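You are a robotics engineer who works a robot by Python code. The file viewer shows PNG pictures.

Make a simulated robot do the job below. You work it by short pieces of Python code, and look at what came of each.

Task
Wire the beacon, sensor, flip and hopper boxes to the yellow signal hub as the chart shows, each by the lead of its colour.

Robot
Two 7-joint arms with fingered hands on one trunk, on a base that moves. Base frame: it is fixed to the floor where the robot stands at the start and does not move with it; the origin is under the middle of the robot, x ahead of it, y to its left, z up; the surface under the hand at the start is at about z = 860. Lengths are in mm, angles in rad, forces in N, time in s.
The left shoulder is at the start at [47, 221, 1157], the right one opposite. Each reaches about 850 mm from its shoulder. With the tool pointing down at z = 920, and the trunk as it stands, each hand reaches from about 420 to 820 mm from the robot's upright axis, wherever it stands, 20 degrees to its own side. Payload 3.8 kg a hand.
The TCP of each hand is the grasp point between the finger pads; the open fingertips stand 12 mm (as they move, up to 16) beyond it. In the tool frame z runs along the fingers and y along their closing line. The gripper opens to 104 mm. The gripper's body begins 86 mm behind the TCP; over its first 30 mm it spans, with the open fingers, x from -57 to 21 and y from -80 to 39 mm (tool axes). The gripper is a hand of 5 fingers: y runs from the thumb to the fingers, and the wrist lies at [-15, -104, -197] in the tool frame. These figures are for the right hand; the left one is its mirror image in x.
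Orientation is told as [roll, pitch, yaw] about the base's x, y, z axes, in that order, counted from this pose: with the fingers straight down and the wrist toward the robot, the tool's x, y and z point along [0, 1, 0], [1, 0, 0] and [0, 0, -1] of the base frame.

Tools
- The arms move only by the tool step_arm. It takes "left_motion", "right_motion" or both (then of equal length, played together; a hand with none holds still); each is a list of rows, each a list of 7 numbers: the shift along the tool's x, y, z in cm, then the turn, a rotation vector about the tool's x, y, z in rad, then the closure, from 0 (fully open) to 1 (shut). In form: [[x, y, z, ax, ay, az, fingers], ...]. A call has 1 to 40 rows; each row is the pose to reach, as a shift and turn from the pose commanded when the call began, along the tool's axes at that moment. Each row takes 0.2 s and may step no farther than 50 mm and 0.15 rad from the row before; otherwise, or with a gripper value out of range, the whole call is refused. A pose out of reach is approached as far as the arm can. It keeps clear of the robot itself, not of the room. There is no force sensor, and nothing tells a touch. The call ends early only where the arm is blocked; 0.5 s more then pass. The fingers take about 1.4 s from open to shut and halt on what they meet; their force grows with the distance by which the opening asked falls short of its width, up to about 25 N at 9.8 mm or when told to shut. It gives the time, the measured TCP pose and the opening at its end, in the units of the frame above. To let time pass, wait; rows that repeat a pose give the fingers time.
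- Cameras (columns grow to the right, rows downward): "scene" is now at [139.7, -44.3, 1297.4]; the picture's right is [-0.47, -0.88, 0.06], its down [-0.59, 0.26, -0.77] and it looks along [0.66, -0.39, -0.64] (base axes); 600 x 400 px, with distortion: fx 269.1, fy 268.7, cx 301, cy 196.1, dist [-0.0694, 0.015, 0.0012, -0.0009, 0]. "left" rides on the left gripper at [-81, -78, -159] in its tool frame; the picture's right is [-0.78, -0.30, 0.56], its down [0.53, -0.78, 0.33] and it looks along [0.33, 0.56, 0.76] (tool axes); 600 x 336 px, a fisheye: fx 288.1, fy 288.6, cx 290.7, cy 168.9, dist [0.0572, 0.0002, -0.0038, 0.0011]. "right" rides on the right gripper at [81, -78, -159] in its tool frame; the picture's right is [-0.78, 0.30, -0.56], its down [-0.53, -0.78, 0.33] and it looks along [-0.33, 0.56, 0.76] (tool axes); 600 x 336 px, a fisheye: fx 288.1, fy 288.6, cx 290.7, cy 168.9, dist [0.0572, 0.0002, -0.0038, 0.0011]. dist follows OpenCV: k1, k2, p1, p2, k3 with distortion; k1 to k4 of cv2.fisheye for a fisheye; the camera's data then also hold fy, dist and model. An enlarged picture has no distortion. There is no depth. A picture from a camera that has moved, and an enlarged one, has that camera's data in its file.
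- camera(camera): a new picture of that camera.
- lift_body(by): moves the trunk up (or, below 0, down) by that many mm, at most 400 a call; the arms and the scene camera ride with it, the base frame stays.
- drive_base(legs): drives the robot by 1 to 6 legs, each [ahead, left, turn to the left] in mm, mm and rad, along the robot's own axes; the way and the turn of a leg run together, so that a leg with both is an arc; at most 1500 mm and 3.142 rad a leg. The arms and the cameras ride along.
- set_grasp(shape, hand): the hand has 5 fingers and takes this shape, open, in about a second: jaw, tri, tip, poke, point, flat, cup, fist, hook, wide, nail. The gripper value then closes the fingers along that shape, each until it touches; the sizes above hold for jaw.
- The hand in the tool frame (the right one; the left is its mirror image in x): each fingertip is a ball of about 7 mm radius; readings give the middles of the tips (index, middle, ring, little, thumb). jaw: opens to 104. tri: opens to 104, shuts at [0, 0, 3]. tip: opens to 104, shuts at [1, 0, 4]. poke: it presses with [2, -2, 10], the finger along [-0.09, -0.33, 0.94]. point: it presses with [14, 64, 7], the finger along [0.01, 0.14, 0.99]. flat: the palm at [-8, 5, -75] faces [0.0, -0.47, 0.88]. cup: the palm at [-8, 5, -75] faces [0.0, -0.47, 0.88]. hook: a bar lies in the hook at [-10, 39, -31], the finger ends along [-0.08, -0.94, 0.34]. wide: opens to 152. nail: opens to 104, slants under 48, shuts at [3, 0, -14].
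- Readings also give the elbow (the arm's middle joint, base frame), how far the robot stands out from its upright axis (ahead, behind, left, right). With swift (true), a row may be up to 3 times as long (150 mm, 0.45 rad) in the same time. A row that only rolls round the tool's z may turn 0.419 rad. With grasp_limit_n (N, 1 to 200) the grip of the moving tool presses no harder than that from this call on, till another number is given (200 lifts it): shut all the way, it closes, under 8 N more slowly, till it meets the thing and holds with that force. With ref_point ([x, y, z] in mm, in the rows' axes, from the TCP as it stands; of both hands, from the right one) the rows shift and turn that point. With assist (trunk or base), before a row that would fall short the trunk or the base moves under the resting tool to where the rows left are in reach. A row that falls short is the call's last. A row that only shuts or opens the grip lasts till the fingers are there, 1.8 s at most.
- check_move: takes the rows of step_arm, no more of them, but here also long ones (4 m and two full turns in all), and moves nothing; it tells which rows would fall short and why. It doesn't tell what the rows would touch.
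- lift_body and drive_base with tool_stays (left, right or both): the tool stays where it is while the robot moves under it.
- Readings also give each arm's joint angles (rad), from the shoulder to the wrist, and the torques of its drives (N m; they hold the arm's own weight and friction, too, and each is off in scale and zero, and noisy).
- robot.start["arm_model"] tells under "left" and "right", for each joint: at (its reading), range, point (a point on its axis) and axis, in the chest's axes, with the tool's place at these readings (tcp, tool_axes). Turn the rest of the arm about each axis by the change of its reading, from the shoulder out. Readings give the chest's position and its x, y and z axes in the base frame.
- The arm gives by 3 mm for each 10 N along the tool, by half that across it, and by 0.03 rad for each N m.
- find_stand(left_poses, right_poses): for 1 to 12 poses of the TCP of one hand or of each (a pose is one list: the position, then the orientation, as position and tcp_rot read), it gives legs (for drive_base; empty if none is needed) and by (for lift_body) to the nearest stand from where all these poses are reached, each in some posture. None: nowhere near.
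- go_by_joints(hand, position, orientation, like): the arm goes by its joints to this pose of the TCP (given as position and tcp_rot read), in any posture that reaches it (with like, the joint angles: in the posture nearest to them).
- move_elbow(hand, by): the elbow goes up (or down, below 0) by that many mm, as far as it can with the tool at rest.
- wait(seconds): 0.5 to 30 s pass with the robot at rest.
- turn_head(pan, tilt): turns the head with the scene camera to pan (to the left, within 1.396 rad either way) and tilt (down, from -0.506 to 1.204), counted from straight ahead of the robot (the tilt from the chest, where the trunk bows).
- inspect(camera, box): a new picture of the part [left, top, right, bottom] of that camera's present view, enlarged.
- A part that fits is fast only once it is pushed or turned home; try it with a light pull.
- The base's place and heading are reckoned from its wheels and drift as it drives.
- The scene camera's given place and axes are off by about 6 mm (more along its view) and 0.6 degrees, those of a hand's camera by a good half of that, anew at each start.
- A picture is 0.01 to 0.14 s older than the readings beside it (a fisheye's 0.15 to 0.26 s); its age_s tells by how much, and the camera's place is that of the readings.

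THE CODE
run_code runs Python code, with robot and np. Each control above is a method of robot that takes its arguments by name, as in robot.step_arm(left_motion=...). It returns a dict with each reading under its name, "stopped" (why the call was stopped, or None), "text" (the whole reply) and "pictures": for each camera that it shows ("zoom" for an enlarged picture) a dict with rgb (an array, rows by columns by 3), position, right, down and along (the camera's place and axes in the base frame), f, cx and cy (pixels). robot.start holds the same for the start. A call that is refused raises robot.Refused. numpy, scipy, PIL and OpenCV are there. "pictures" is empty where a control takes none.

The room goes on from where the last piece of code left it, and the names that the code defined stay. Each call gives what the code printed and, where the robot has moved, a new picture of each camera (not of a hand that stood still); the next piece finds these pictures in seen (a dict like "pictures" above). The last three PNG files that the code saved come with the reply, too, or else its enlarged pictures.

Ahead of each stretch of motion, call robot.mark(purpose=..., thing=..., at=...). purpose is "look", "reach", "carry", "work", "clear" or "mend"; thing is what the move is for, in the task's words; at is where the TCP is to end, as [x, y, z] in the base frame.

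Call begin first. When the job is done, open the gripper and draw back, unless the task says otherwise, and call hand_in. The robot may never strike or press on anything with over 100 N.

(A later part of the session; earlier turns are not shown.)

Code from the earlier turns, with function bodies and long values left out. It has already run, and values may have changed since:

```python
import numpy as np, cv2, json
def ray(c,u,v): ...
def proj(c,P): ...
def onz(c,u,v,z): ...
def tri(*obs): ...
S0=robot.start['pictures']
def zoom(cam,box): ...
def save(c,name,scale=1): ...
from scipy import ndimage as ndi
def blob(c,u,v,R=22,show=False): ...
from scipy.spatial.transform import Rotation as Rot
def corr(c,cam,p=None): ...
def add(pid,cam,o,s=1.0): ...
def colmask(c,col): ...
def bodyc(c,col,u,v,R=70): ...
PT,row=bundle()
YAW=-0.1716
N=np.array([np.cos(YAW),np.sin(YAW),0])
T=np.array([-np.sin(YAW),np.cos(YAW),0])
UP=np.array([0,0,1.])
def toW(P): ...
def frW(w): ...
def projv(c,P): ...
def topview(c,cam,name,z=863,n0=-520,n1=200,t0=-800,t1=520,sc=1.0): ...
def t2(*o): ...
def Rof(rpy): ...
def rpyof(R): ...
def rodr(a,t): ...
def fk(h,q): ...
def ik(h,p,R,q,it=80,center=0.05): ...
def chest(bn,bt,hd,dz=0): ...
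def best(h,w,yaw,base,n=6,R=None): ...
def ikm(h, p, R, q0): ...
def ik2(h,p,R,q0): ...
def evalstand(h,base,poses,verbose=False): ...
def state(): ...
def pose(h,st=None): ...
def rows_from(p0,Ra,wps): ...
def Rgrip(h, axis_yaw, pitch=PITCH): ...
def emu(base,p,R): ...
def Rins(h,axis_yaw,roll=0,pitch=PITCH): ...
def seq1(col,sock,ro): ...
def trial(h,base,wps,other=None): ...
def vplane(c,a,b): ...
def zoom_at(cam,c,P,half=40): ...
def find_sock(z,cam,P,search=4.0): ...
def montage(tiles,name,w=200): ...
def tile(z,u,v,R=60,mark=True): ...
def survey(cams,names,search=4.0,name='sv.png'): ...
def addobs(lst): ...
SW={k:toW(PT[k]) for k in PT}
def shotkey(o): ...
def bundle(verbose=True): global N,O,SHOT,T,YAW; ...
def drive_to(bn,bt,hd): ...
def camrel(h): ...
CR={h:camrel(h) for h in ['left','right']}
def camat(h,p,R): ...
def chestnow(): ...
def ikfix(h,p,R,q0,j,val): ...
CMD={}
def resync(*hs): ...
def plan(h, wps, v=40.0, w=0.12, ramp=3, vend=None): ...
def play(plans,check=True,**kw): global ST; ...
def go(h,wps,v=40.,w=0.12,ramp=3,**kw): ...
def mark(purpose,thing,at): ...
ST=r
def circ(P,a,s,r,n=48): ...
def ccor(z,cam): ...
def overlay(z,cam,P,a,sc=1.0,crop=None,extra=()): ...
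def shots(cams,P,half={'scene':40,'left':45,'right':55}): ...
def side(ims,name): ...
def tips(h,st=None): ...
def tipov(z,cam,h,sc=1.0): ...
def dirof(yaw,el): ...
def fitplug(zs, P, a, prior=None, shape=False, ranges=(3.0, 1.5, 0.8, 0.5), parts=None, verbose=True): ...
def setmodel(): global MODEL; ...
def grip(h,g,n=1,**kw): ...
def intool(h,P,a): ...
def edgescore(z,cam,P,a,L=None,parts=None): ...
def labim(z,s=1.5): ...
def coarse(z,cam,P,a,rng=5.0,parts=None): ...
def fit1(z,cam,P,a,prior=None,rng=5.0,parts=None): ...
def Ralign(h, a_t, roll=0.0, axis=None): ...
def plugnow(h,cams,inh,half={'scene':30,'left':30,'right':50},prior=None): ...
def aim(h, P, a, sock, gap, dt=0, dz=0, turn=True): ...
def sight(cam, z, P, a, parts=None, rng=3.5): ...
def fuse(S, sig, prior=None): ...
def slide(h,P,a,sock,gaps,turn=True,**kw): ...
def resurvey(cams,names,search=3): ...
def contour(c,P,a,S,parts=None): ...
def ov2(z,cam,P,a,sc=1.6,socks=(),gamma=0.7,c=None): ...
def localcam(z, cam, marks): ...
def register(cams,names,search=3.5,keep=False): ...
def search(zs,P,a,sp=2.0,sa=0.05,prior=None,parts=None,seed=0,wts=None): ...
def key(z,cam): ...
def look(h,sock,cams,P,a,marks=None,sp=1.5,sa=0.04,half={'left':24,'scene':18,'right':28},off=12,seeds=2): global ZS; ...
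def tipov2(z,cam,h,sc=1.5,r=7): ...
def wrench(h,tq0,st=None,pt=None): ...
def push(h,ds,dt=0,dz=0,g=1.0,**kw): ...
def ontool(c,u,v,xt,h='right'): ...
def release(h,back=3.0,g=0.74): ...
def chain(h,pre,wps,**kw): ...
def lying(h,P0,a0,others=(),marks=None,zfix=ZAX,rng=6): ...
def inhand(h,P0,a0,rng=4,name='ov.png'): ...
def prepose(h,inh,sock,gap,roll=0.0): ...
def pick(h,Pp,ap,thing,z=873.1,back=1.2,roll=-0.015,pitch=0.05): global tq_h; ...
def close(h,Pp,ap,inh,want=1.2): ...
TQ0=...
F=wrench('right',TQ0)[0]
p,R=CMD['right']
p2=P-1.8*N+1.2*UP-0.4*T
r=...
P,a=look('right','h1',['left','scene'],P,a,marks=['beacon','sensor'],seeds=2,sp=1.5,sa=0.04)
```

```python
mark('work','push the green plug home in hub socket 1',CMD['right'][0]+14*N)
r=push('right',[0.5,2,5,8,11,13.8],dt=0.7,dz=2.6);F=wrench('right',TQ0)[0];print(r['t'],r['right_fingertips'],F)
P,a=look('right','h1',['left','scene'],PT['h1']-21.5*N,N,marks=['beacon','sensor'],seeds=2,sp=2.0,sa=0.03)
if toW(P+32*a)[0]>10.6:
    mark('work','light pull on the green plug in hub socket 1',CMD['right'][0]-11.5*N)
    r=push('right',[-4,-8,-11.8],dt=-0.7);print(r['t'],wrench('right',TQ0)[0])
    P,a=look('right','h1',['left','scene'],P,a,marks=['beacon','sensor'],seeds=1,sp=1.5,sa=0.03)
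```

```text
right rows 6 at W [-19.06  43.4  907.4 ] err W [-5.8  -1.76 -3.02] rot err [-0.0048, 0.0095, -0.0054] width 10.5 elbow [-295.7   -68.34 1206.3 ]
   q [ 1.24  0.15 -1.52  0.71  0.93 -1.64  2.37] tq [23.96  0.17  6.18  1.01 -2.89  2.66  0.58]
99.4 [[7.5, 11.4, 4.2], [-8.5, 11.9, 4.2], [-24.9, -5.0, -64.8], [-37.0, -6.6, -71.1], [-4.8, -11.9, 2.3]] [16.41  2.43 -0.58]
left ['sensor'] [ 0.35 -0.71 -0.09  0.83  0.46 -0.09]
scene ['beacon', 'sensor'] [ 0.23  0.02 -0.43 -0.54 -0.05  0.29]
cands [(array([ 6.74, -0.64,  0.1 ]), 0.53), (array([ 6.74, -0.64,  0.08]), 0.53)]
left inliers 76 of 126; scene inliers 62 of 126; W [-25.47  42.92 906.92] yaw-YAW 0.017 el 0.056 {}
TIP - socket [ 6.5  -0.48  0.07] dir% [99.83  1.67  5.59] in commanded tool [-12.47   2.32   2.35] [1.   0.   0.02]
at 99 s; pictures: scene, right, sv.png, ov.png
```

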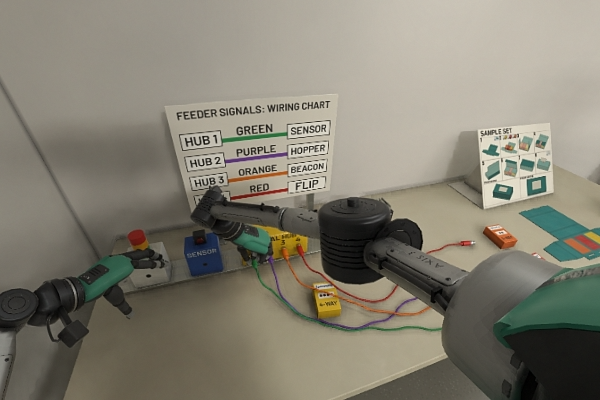

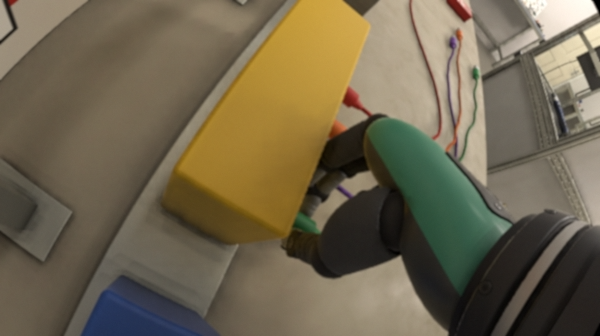

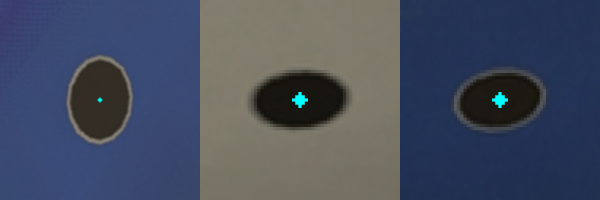

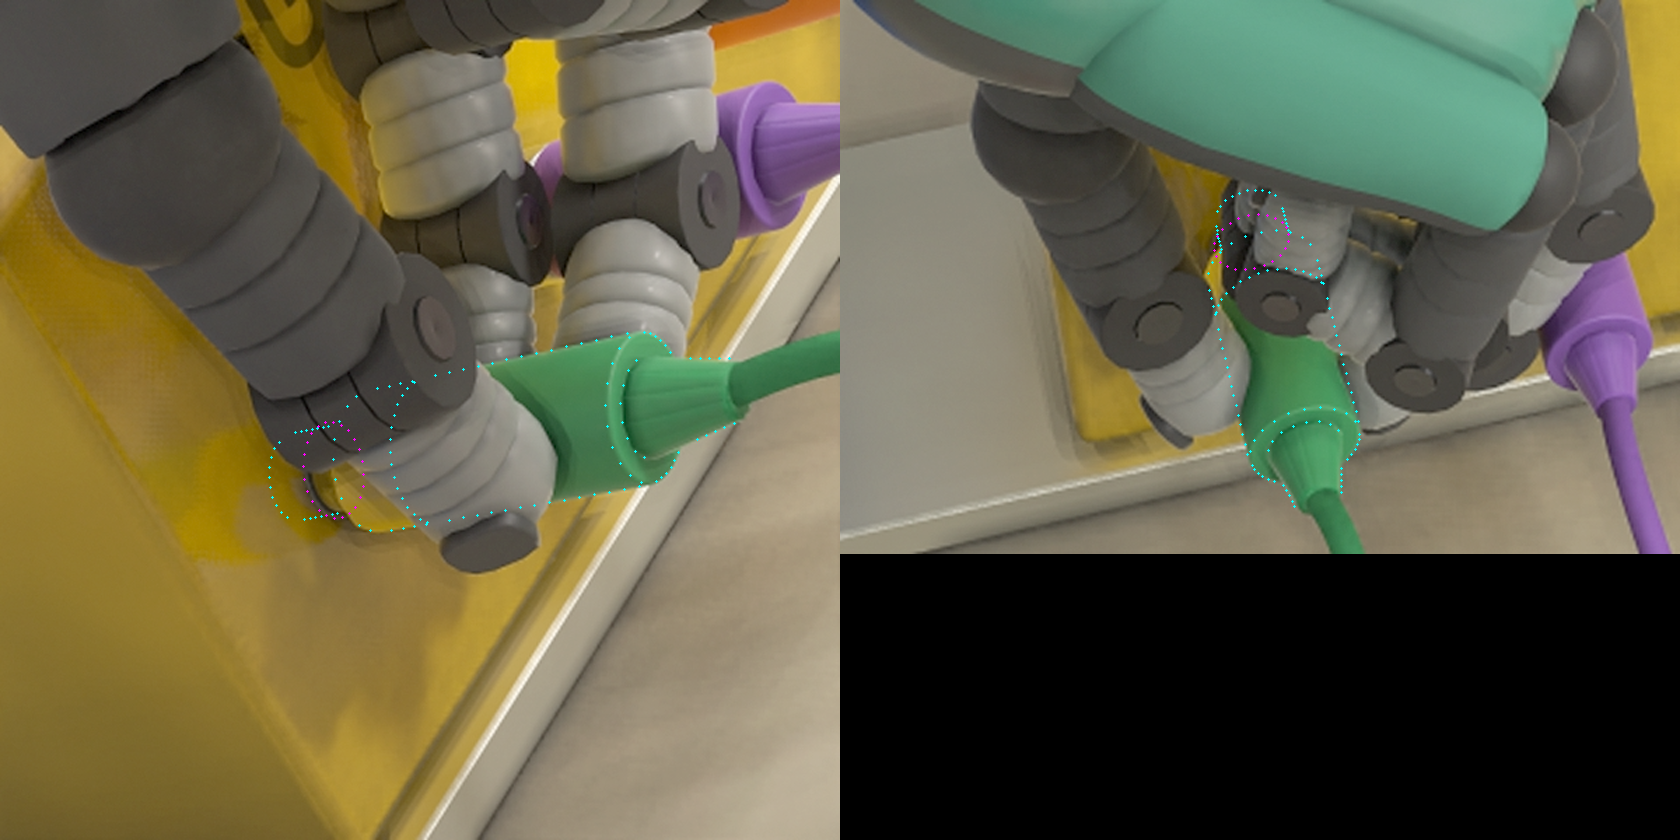

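```python
mark('mend','square the green plug in hub socket 1',CMD['right'][0]-4*N+2.6*UP)
r=push('right',[-2.5,-4,-4],dt=0.6,dz=2.6);F=wrench('right',TQ0)[0];print(r['t'],r['right_fingertips'],F)
P,a=look('right','h1',['left','scene'],PT['h1']-24*N,N,marks=['beacon','sensor'],seeds=2,sp=2.0,sa=0.04)
```

```text
right rows 3 at W [-18.38  45.35 910.5 ] err W [-1.12 -0.41 -2.52] rot err [-0.0036, 0.0015, -0.0023] width 10.4 elbow [-293.18  -74.6  1203.6 ]
   q [ 1.24  0.17 -1.52  0.75  0.92 -1.65  2.39] tq [21.08 -0.79  5.91  1.55 -1.49  0.81  0.2 ]
100.1 [[8.2, 13.3, 3.3], [-8.9, 11.6, 3.2], [-24.9, -5.0, -64.8], [-37.0, -6.6, -71.1], [-1.7, -11.3, 2.5]] [5.91 1.32 0.91]
left ['sensor'] [-0.56 -0.44  0.05  0.54 -0.69 -0.13]
scene ['beacon', 'sensor'] [ 0.24  0.   -0.43 -0.43 -0.1   0.06]
cands [(array([8.22, 0.7 , 0.33]), 0.502), (array([8.21, 0.7 , 0.33]), 0.502)]
left inliers 85 of 126; scene inliers 59 of 126; W [-23.85  45.29 908.69] yaw-YAW -0.023 el 0.012 {}
TIP - socket [8.16 0.63 0.41] dir% [99.97 -2.28  1.16] in commanded tool [-6.9   0.81  3.78] [1.   0.05 0.06]
at 100 s; pictures: scene, sv.png, ov.png
```

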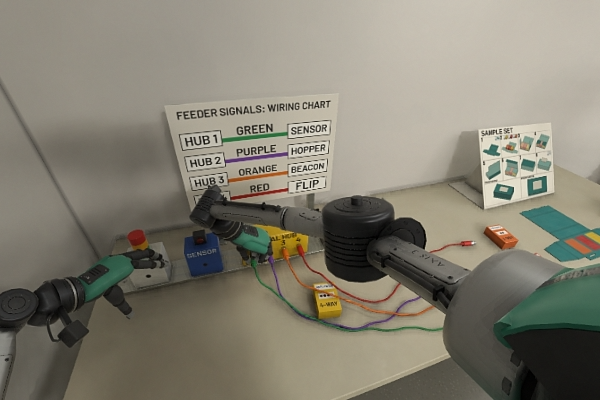

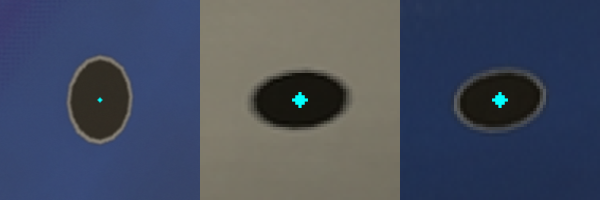

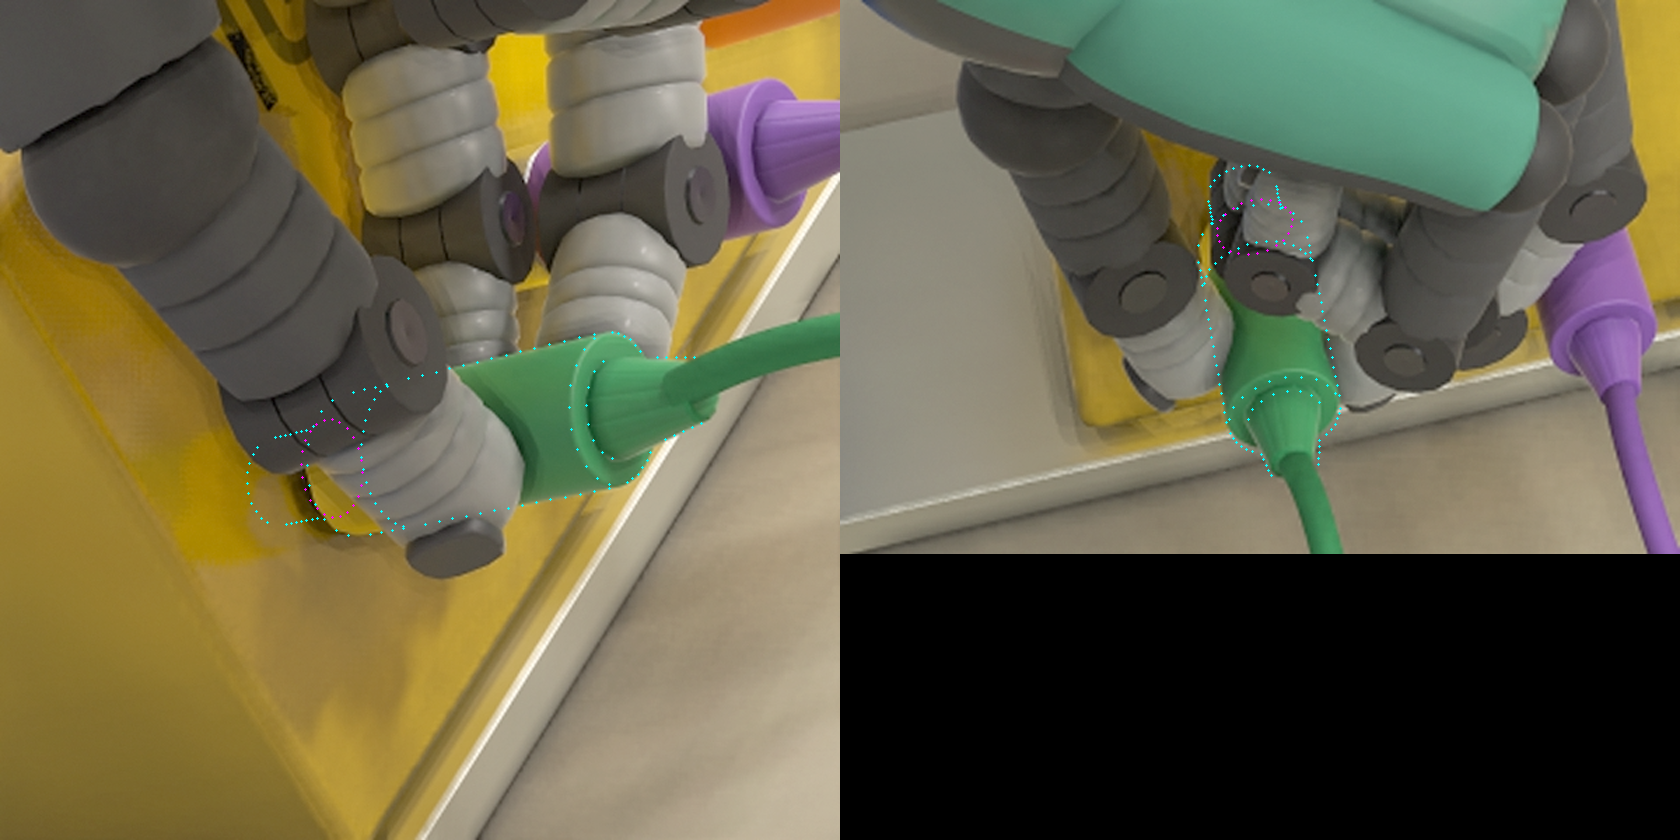

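```python
mark('work','push the green plug home in hub socket 1',CMD['right'][0]+7*N)
r=push('right',[2.5,5,7],dz=0.3);F=wrench('right',TQ0);print(r['t'],r['right_fingertips'],F)
P,a=look('right','h1',['left','scene'],PT['h1']-21.5*N,N,marks=['beacon','sensor'],seeds=2,sp=1.5,sa=0.03)
```

```text
right rows 3 at W [-15.06  44.91 909.3 ] err W [-4.8  -0.84 -4.02] rot err [-0.0028, 0.0095, -0.0034] width 10.5 elbow [-293.55  -67.86 1206.3 ]
   q [ 1.25  0.14 -1.52  0.69  0.92 -1.64  2.36] tq [24.13  0.19  6.1   1.16 -2.71  1.95  0.47]
101.0 [[8.2, 13.3, 3.3], [-8.9, 11.6, 3.2], [-24.9, -5.0, -64.8], [-37.0, -6.6, -71.1], [-1.7, -11.3, 2.5]] (array([13.23,  1.5 ,  2.  ]), array([ 0.44, -1.1 , -0.92, -0.13, -0.08,  0.01, -0.08]))
left ['sensor'] [-0.85 -0.74  0.06  0.83 -0.95 -0.18]
scene ['beacon', 'sensor'] [ 0.17  0.02 -0.36 -0.43 -0.14  0.15]
cands [(array([11.48,  0.15,  0.05]), 0.527), (array([11.48,  0.15,  0.05]), 0.527)]
left inliers 68 of 126; scene inliers 74 of 126; W [-20.55  44.76 909.49] yaw-YAW -0.018 el -0.019 {}
TIP - socket [11.46  0.26  0.22] dir% [99.97 -1.78 -1.94] in commanded tool [-10.56   1.18   2.96] [1.   0.05 0.09]
at 101 s; pictures: scene, right, sv.png, ov.png
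```

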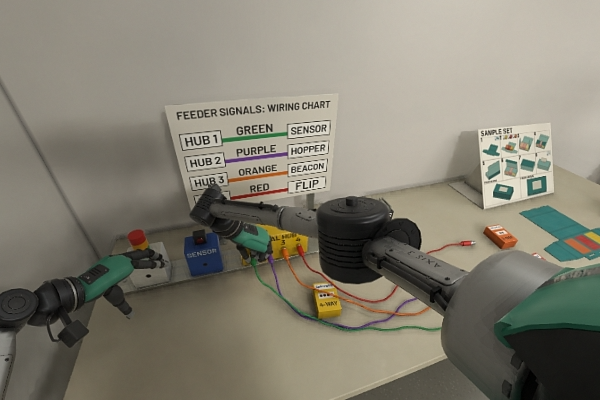

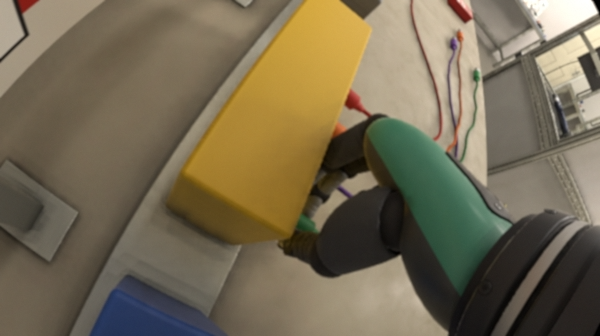

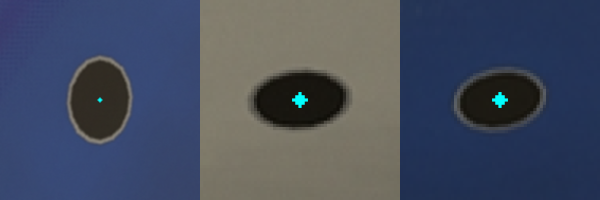

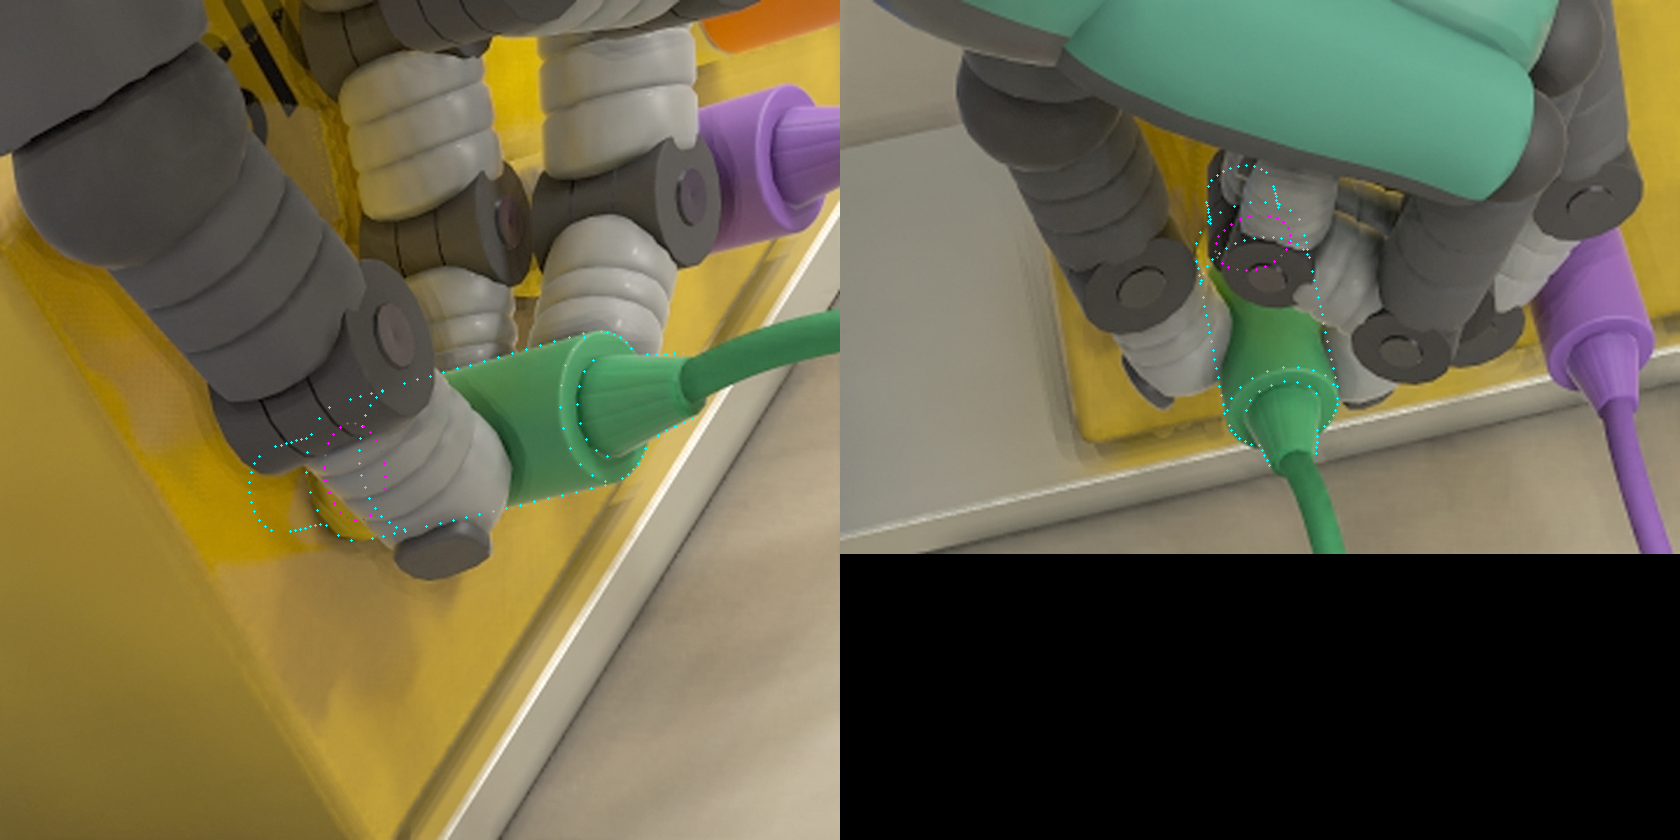

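```python
mark('work','light pull on the green plug in hub socket 1',CMD['right'][0]-11.5*N)
r=push('right',[-4,-8,-11.5],dt=-0.7,dz=-0.8);print(r['t'],wrench('right',TQ0)[0])
P,a=look('right','h1',['left','scene'],P,a,marks=['beacon','sensor'],seeds=1,sp=1.5,sa=0.03)
```

```text
right rows 3 at W [-19.35  45.07 909.7 ] err W [ 2.41  0.02 -2.82] rot err [-0.0015, -0.0024, 0.0032] width 10.6 elbow [-292.19  -80.21 1208.1 ]
   q [ 1.26  0.19 -1.55  0.79  0.95 -1.65  2.42] tq [17.19 -0.34  5.51  1.64 -0.29 -0.89  0.01]
102.0 [-2.85 -1.09  0.68]
left ['sensor'] [-0.35 -1.13 -0.    1.11 -0.44 -0.19]
scene ['beacon', 'sensor'] [ 0.29 -0.01 -0.54 -0.46 -0.14 -0.04]
cands [(array([11.01, -0.37, -0.13]), 0.523)]
left inliers 72 of 126; scene inliers 82 of 126; W [-21.1   45.04 909.26] yaw-YAW -0.050 el -0.017 {}
TIP - socket [10.88 -0.48  0.08] dir% [99.86 -4.95 -1.68] in commanded tool [0.42 0.43 3.28] [0.99 0.08 0.08]
at 102 s; pictures: scene, right, sv.png, ov.png
```

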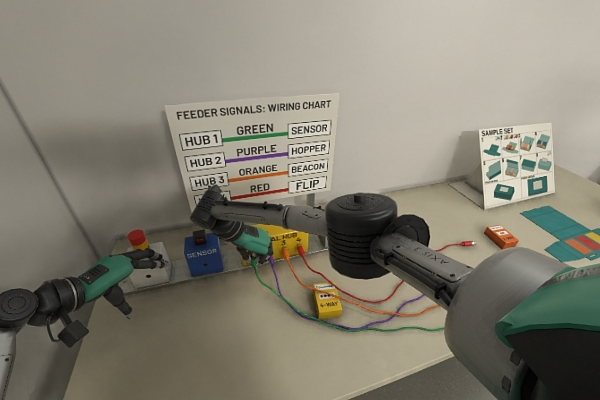

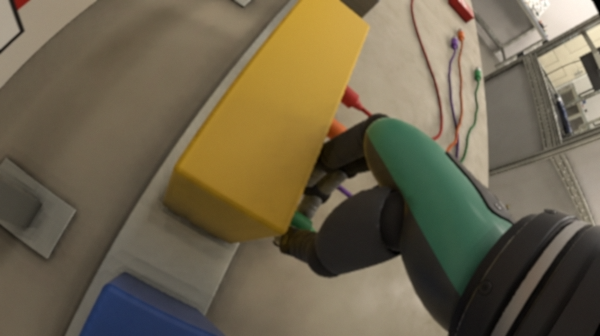

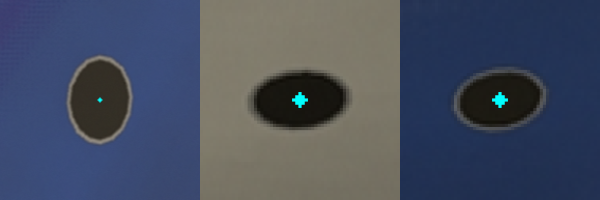

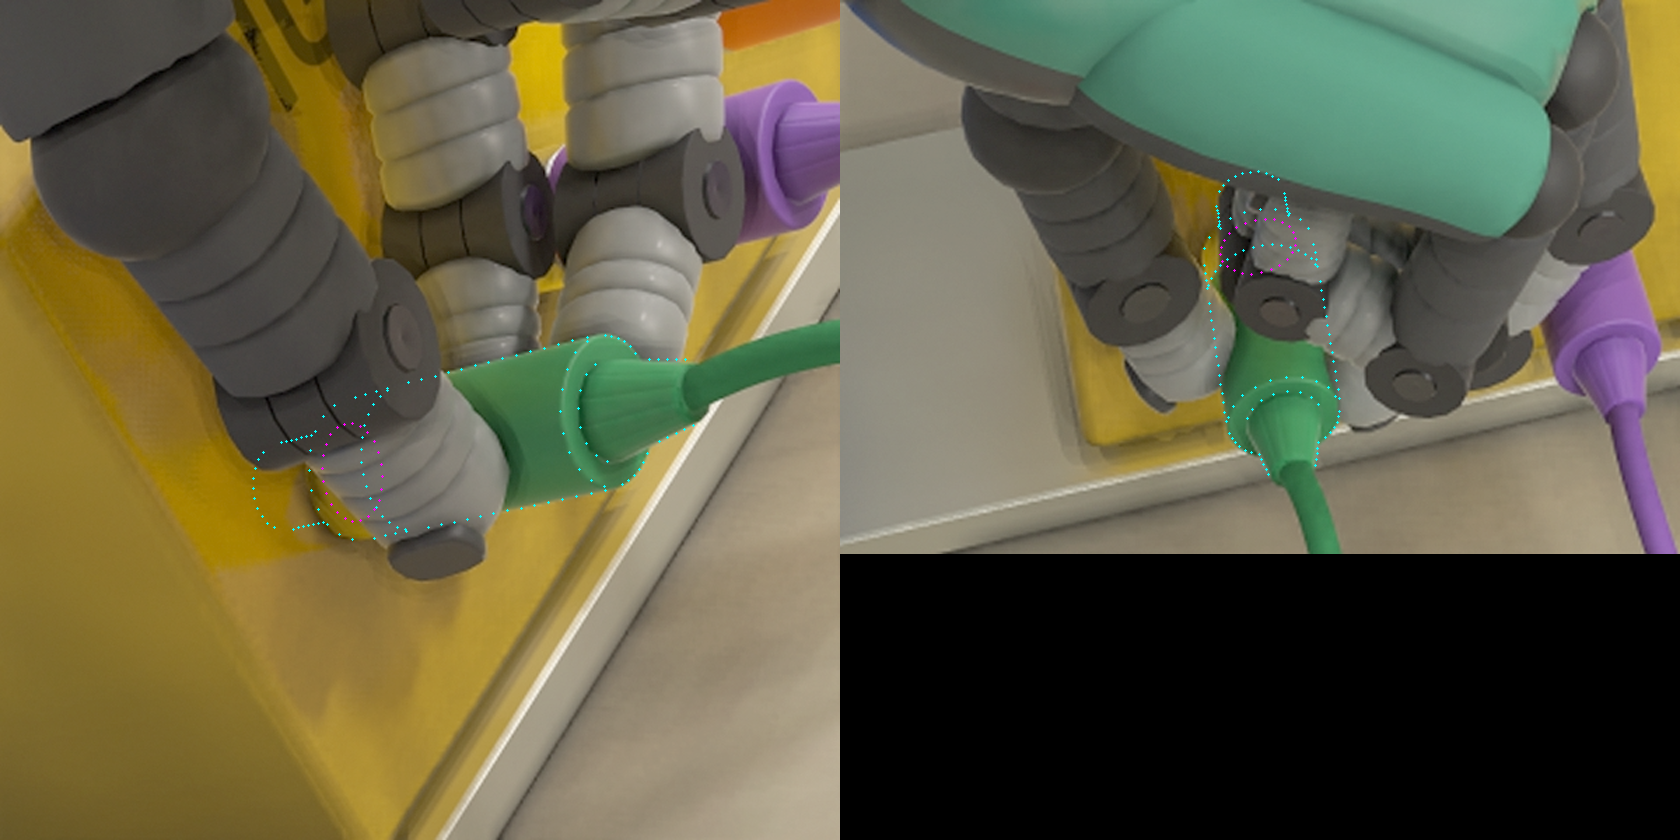

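```python
def emu(base,p,R):
    Rz=Rot.from_euler('z',YAW+base[2]).as_matrix();x,y,h=ST['robot x, y, heading'];Rn=Rot.from_euler('z',h).as_matrix()
    return Rn@Rz.T@(p-frW([base[0],base[1],0]))+np.array([x,y,-base[3]]),Rn@Rz.T@R
def trial2(base,wps):
    rows=rows_from(*CMD['left'],[(*emu(base,frW(w),Rins('left',YAW+y,ro,0.05)),0.7) for w,y,ro in wps])
    x,y,h=ST['robot x, y, heading']
    rr=rows_from(*CMD['right'],[(frW([-150,-150,1050]),Rof([0,0,YAW-0.6]),0.7)]+[(np.array([x+520,y-380,1000.]),Rof([0,-0.3,0.5]),0.7)]*(len(rows)-1))
    t=robot.check_move(left_motion=rows,right_motion=rr)['text']
    return ' | '.join(l[:170].replace('hand would fall short','') for l in t.split('\n') if 'fingertips' not in l)
def seq2(p,sock,ro):
    t=SW[sock][1]
    return [([p[0],p[1],930],-np.pi/2,0),([p[0],p[1],872],-np.pi/2,0),([p[0]+10,p[1]+40,980],-np.pi/2*.9,0),([-130,t-20,980],-0.4,ro),([-70,t,912],0,ro),([-10,t,912],0,ro),([-40,t,960],0,ro)]
gR=[-320,-465]
for base in [(-622,-418,-0.175,0),(-590,-380,-0.2,0),(-590,-340,-0.3,0),(-600,-350,-0.25,-60),(-580,-400,-0.175,0)]:
    sh=frW([0,0,0])
    v=[([-150,base[1]+330,1050],-np.pi/2,0),([-150,base[1]+100,1030],-np.pi/2,0)]
    print(base,trial2(base,v+seq2(SW['redR'],'flip',0)+seq2(SW['purpleR'],'hopper',0.12)+seq2(gR,'sensor',0)+seq2(SW['orangeR'],'h3',0)[:4]))
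```

```text
Traceback (most recent call last):
  File "code104", line 18, in <module>
    print(base,trial2(base,v+seq2(SW['redR'],'flip',0)+seq2(SW['purpleR'],'hopper',0.12)+seq2(gR,'sensor',0)+seq2(SW['orangeR'],'h3',0)[:4]))
               ~~~~~~^^^^^^^^^^^^^^^^^^^^^^^^^^^^^^^^^^^^^^^^^^^^^^^^^^^^^^^^^^^^^^^^^^^^^^^^^^^^^^^^^^^^^^^^^^^^^^^^^^^^^^^^^^^^^^^^^^^^^^^
  File "code104", line 9, in trial2
    t=robot.check_move(left_motion=rows,right_motion=rr)['text']
      ~~~~~~~~~~~~~~~~^^^^^^^^^^^^^^^^^^^^^^^^^^^^^^^^^^
Refused: row 24 goes too far
at 102 s; pictures: scene
```

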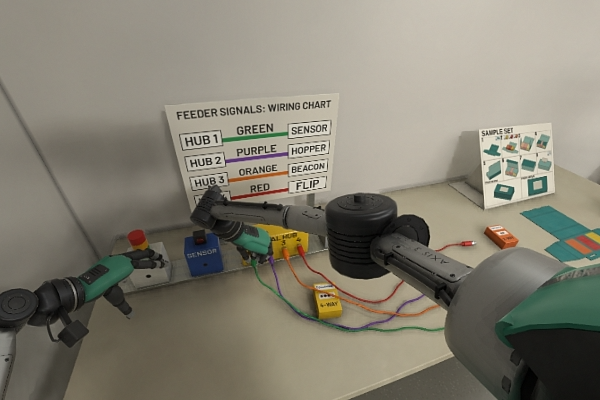

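```python
for base in [(-622,-418,-0.175,0),(-590,-380,-0.2,0),(-590,-340,-0.3,0),(-600,-350,-0.25,-60),(-580,-400,-0.175,0)]:
    v=[([-150,base[1]+250,1050],-np.pi/2,0),([-150,base[1]+50,1030],-np.pi/2,0)]
    print(base,'\n   A',trial2(base,v+seq2(SW['redR'],'flip',0)+seq2(SW['purpleR'],'hopper',0.12)),'\n   B',trial2(base,v+seq2(gR,'sensor',0)+seq2(SW['orangeR'],'h3',0)[:4]))
```

```text
(-622, -418, -0.175, 0) 
   A every row is in reach 
   B left : row 6 (row 6: joint 4 at its end (1 is at the shoulder); short by 464.0 mm and 0.785 rad; another posture of the arm reaches the last pose; wi
(-590, -380, -0.2, 0) 
   A every row is in reach 
   B left : row 6 (row 6: joint 4 at its end (1 is at the shoulder); short by 496.0 mm and 0.838 rad; another posture of the arm reaches the last pose; wi
(-590, -340, -0.3, 0) 
   A every row is in reach 
   B left : row 6, 7 (row 6: joint 4 at its end (1 is at the shoulder); short by 461.0 mm and 0.785 rad; another posture of the arm reaches the last pose;
(-600, -350, -0.25, -60) 
   A every row is in reach 
   B left : row 6, 7 (row 6: joint 4 at its end (1 is at the shoulder); short by 501.0 mm and 0.855 rad; another posture of the arm reaches the last pose;
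(-580, -400, -0.175, 0) 
   A every row is in reach 
   B left : row 6, 7 (row 6: joint 4 at its end (1 is at the shoulder); short by 536.0 mm and 0.925 rad; another posture of the arm reaches the last pose;
at 102 s; pictures: scene
```

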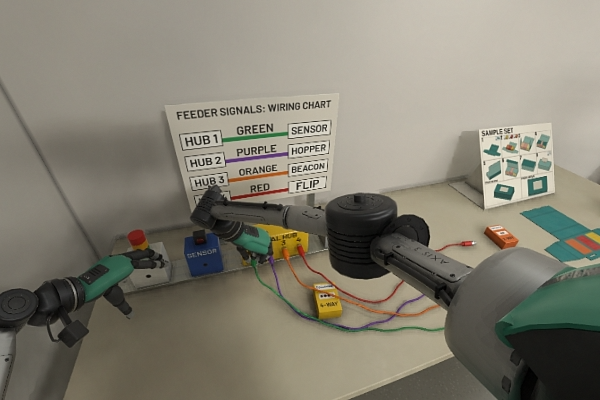

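```python
def seq3(p,sock):
    t=SW[sock][1]
    return [([p[0],p[1],930],-np.pi/2,0),([p[0],p[1],872],-np.pi/2,0),([-230,-400,1020],-1.35,0),([-130,-150,1080],-1.0,0),([-130,t-40,1070],-0.5,0),([-75,t,915],0,0),([-10,t,912],0,0),([-40,t,960],0,0)]
for base in [(-622,-418,-0.175,0),(-610,-400,-0.175,0),(-605,-380,-0.2,0)]:
    v=[([-150,base[1]+250,1050],-np.pi/2,0),([-150,base[1]+50,1030],-np.pi/2,0)]
    print(base,'\n   B',trial2(base,v+seq3(gR,'sensor')+[([-130,-100,1000],-1.0,0)]+seq3(SW['orangeR'],'h3')[:4]))
    cp_,cR_=chest(*base[:3])
    for k,ro in [('sensor',0),('hopper',0.12),('flip',0)]:
        q,ok,mg,pts=ik2('left',cR_.T@(frW([-12,SW[k][1],911])-cp_),cR_.T@Rins('left',YAW,ro,0.05),[1.2,0.2,-1.3,0.9,0.7,-1.7,2.3]);print('     ',k,ok,q,'elbow',toW(cp_+cR_@pts[3]))
for yaw,pit,rol in [(0.73,-0.43,0.03),(0.9,-0.55,0.03),(0.95,-0.65,0.0),(0.8,-0.65,-0.1)]:
    R=Rof([rol,pit,YAW+yaw]);C=frW([-235,-790,1075]);p=C-R@CR['right'][0];c=camat('right',p,R)
    print((yaw,pit,rol),'tcp',toW(p),'wrist',toW(p+R@[-15,-104,-197]),'finger',toW(p+R@[0,25,4]),'px',[proj(c,PT[k]) for k in ['hopper','flip','sensor']])
```

```text
(-622, -418, -0.175, 0) 
   B left : row 9 (row 9: the arm is stretched; short by 3.0 mm and 0.0 rad; another posture of the arm reaches the last pose; with assist the robot looks
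      sensor False [ 1.12  0.69 -0.9   0.2   0.48 -1.08  1.47] elbow [-320.04  -77.68 1210.8 ]
      hopper True [ 1.35  0.11 -1.79  0.64  1.21 -1.57  2.38] elbow [-289.09 -249.57 1226.28]
      flip True [ 1.33  0.47 -1.75  0.96  1.03 -1.61  2.37] elbow [-291.04 -144.94 1227.76]
(-610, -400, -0.175, 0) 
   B every row is in reach
      sensor True [ 0.98  0.87 -1.    0.62  0.61 -1.24  1.64] elbow [-344.18  -12.16 1198.46]
      hopper True [ 1.37  0.09 -1.84  0.68  1.26 -1.57  2.44] elbow [-276.76 -235.82 1230.2 ]
      flip True [ 1.43  0.44 -1.95  1.02  1.2  -1.57  2.46] elbow [-272.78 -134.68 1248.13]
(-605, -380, -0.2, 0) 
   B every row is in reach
      sensor True [ 0.89  0.97 -0.96  0.82  0.62 -1.31  1.73] elbow [-351.55   25.01 1196.47]
      hopper True [ 1.34  0.1  -1.76  0.7   1.19 -1.61  2.47] elbow [-269.25 -224.02 1224.65]
      flip True [ 1.44  0.44 -1.96  1.05  1.22 -1.58  2.51] elbow [-260.91 -122.16 1250.8 ]
(0.73, -0.43, 0.03) tcp [ -81.95 -755.13  961.53] wrist [-199.49 -888.36 1096.75] finger [ -63.86 -738.78  968.32] px [array([160.09,  19.82]), array([140.33, -11.85]), array([111.54, -58.83])]
(0.9, -0.55, 0.03) tcp [ -82.23 -719.87  978.78] wrist [-184.8  -882.76 1091.91] finger [ -67.78 -701.47  988.44] px [array([183.25,  73.26]), array([166.2 ,  41.44]), array([141.77,  -5.61])]
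(0.95, -0.65, 0.0) tcp [ -77.72 -709.06  996.1 ] wrist [-183.02 -882.11 1089.99] finger [ -64.73 -690.9  1008.05] px [array([173.09, 100.82]), array([157.05,  68.62]), array([134.49,  20.97])]
(0.8, -0.65, -0.1) tcp [ -60.1  -748.03 1003.16] wrist [-204.46 -889.86 1097.45] finger [ -44.27 -732.3  1015.12] px [array([118.04,  59.96]), array([102.1 ,  25.75]), array([ 80.24, -25.39])]
at 102 s; pictures: scene
```

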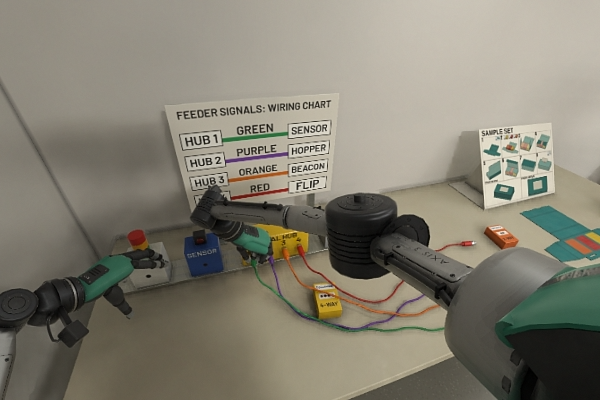

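```python
cs=corr(S0['scene'],'scene')
print('sign',toW(onz(cs,486,142,863)),toW(onz(cs,554,136,863)),'dark thing',[toW(onz(cs,590,256,z)) for z in (0,300,500)])
p,R=CMD['right']
x,y,hh=ST['robot x, y, heading']
pR=np.array([x+500,y-230,1090.]);RR=Rof([0,-0.45,0.75])
mark('clear','green lead plug in hub socket 1',pR)
plR=chain('right',release('right',1.5,g=0.78),[(p+35*UP,R,0.78),(p+110*UP-40*N-20*T,R,0.75),(frW([-130,-50,1080]),Rof([0,-0.2,YAW-0.3]),0.72),(pR,RR,0.72)],v=35,ramp=2)
resync('left');pL,RL=CMD['left']
plL=plan('left',[(pL+95*UP-50*N,RL,0.0)],v=14)
plL=[(pL,RL,0.0)]*(len(plR)-len(plL))+plL
r=play({'right':plR,'left':plL});print(r['stands out'])
```

```text
sign [  20.89 -845.6   863.  ] [   15.   -1264.29   863.  ] dark thing [array([ -234.49, -2194.93,     0.  ]), array([ -323.23, -1653.92,   300.  ]), array([ -382.39, -1293.25,   500.  ])]
right rows 28 at W [ -92.78  -31.08 1088.6 ] err W [ 1.62 -1.14 -1.4 ] rot err [-0.0019, -0.0042, 0.0018] width 28.8 elbow [-446.28 -373.49 1294.1 ]
   q [ 1.54  1.42 -1.76  1.96  2.07 -0.32 -0.67] tq [ 9.46 -0.08  9.69  1.2   0.2   0.9   0.06]
left rows 28 at W [-137.8   282.46 1060.  ] err W [-1.92 -1.5   1.6 ] rot err [0.0, 0.0, 0.0] width 104.0 elbow [-545.71  431.95 1044.7 ]
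   q [ 0.34  0.29 -0.15  1.87  1.   -1.23 -0.57] tq [12.05  0.2   5.19  4.49  0.87  0.72 -0.03]
[582.0, 379.0, 365.0, 572.0]
at 109 s; pictures: scene, right, left
```

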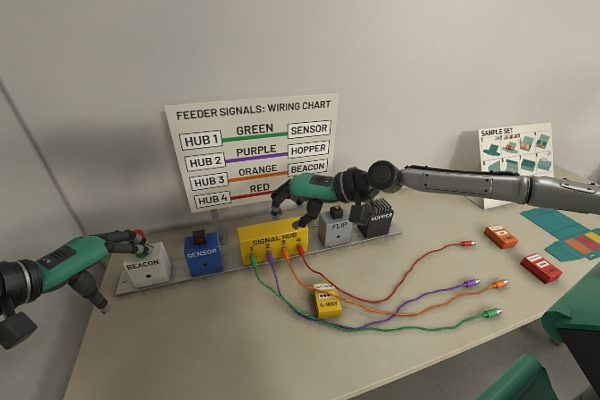

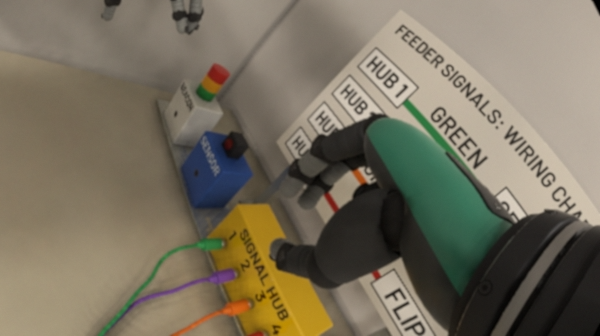

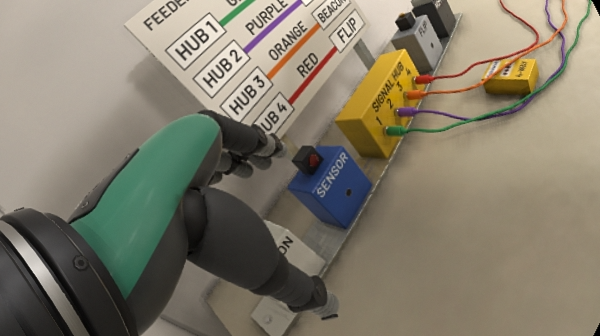

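```python
_fs=find_sock
def find_ring(z,cam,P,search=4.0):
    c=corr(z,cam);u,v=proj(c,P);th=np.linspace(0,2*np.pi,36,endpoint=False)
    def ring(r): return np.array([proj(c,P+r*(np.cos(a)*T+np.sin(a)*UP)) for a in th])-[u,v]
    g=ndi.gaussian_filter(z['rgb'].astype(float).mean(2),0.7);pxmm=z['f']/((P-c['position'])@c['along'])
    A,B,C=ring(5.8),ring(4.3),ring(7.4)
    def sc(du,dv):
        s=lambda pts:ndi.map_coordinates(g,[v+dv[...,None]+pts[:,1],u+du[...,None]+pts[:,0]],order=1,mode='nearest')
        return np.clip(s(A)-np.maximum(s(B),s(C)),-5,25).mean(-1)
    S=search*pxmm;du,dv=np.meshgrid(np.arange(-S,S,0.5),np.arange(-S,S,0.5));s=sc(du,dv);i=np.unravel_index(s.argmax(),s.shape)
    d2,e2=np.meshgrid(du[i]+np.arange(-1,1.01,.1),dv[i]+np.arange(-1,1.01,.1));s=sc(d2,e2);w=np.maximum(s-0.9*s.max(),0) if s.max()>0 else s*0+1
    cu,cv_=(d2*w).sum()/w.sum(),(e2*w).sum()/w.sum()
    return dict(u=u+cu,v=v+cv_,dmm=np.array([cu,cv_])/pxmm,r=5.5,rms=0.0,sc=s.max()*1.5,pxmm=pxmm)
def find_sock(z,cam,P,search=4.0):
    return find_ring(z,cam,P,search) if np.linalg.norm(P-PT['hopper'])<1 else _fs(z,cam,P,search)
o8=survey(['scene','left','right'],['beacon','sensor','flip','hopper'],search=5)
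topview(robot.camera(camera='scene')['pictures']['scene'],'scene','top.png',z=867,n1=100,n0=-420)
```

```text
scene beacon d mm [ 0.26 -0.49] r 5.77 rms 0.03 sc 82 px/mm 2.3 
scene sensor d mm [ 0.07 -0.51] r 5.36 rms 0.04 sc 25 px/mm 2.2 
scene flip d mm [-0.45 -0.51] r 5.48 rms 0.02 sc 70 px/mm 2.0 
scene hopper d mm [-0.7  -0.62] r 5.50 rms 0.00 sc 38 px/mm 1.9 
left beacon d mm [ 2.74 -4.84] r 5.57 rms 0.38 sc 16 px/mm 6.1 BAD
left sensor d mm [0.91 0.94] r 5.51 rms 0.02 sc 37 px/mm 5.4 
left flip d mm [ 1.34 -0.09] r 5.50 rms 0.01 sc 68 px/mm 4.2 
left hopper d mm [ 1.18 -0.43] r 5.50 rms 0.00 sc 37 px/mm 3.5 
right beacon d mm [-3.18  1.26] r 5.82 rms 0.04 sc 68 px/mm 4.5 
right sensor d mm [-1.88  1.55] r 5.41 rms 0.10 sc 30 px/mm 5.1
at 109 s; pictures: sv.png, top.png
```

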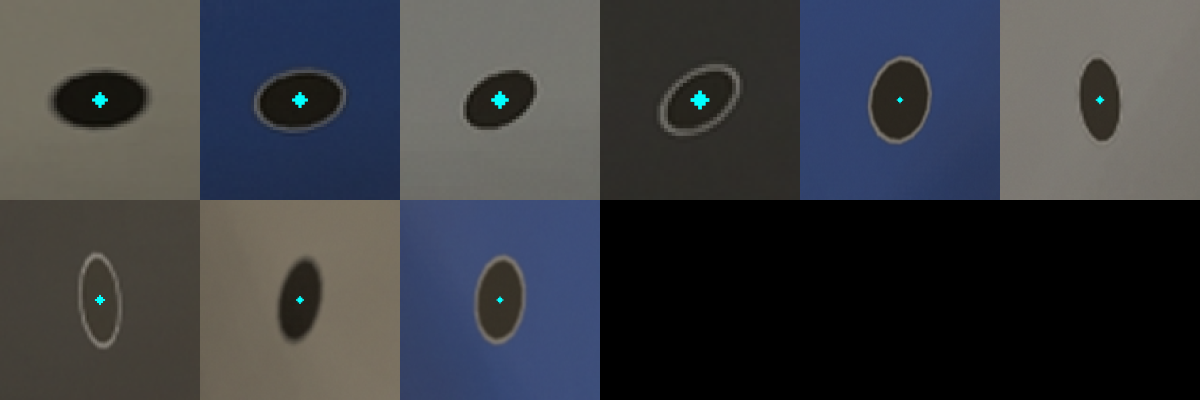

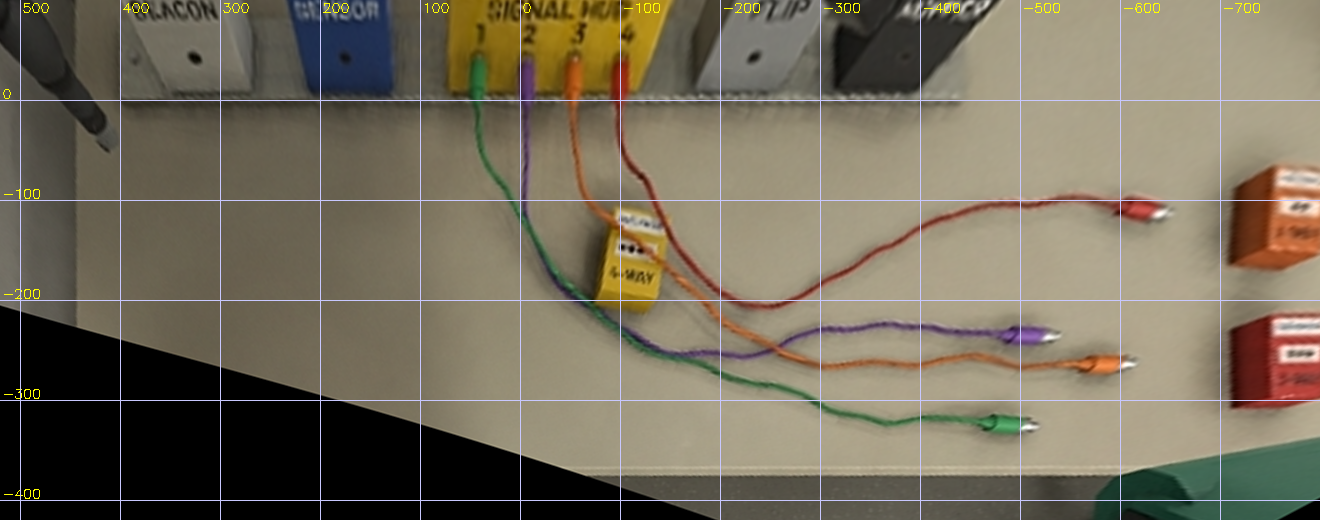

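```python
c=robot.camera(camera='scene')['pictures']['scene']
from PIL import Image
Image.fromarray(c['rgb']).resize((1200,800),Image.LANCZOS).save('s.png')
print(ST['text'])
```

```text
t: 108.8
left_position: [638.5, 5.5, 1060.0]
left_tcp_rot: [-0.026, -0.429, -0.903]
left_width: 104.0
left_shape: jaw
left_fingertips: [[-5.6, 57.8, 3.3], [11.7, 59.1, 4.0], [28.4, 59.7, -0.4], [42.9, 56.8, -18.9], [0.3, -58.5, 1.8]]
left_joint angles: [0.335, 0.293, -0.147, 1.874, 1.002, -1.229, -0.567]
left_joint torques: [12.05, 0.2, 5.19, 4.49, 0.87, 0.72, -0.03]
left_elbow: [262.6, 223.3, 1044.7]
right_position: [628.6, -311.1, 1088.6]
right_tcp_rot: [-0.005, -0.451, 0.754]
right_width: 28.8
right_shape: tri
right_fingertips: [[8.8, 21.8, 4.5], [-9.2, 21.1, 4.3], [-24.5, -6.6, -56.8], [-37.0, -8.4, -62.1], [0.6, -21.5, 3.2]]
right_joint angles: [1.541, 1.424, -1.761, 1.958, 2.07, -0.318, -0.672]
right_joint torques: [9.46, -0.08, 9.69, 1.2, 0.2, 0.9, 0.06]
right_elbow: [221.2, -587.2, 1294.1]
left joints allow a turn about the tool's z of: [2.793, -1.571]
right joints allow a turn about the tool's z of: [0.0, -2.793]
trunk travel left (down, up): [-374.0, 82.0]
robot x, y, heading: [127.0, -79.7, 0.007]
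stands out: [582.0, 379.0, 365.0, 572.0]
chest position: [105.9, -80.5, 1304.2]
chest axes: [[0.9998, 0.0036, -0.0194], [-0.0036, 1.0, 0.0], [0.0194, 0.0, 0.9998]]
head pan, tilt: [-0.489, 0.576]
at 109 s; pictures: s.png
```

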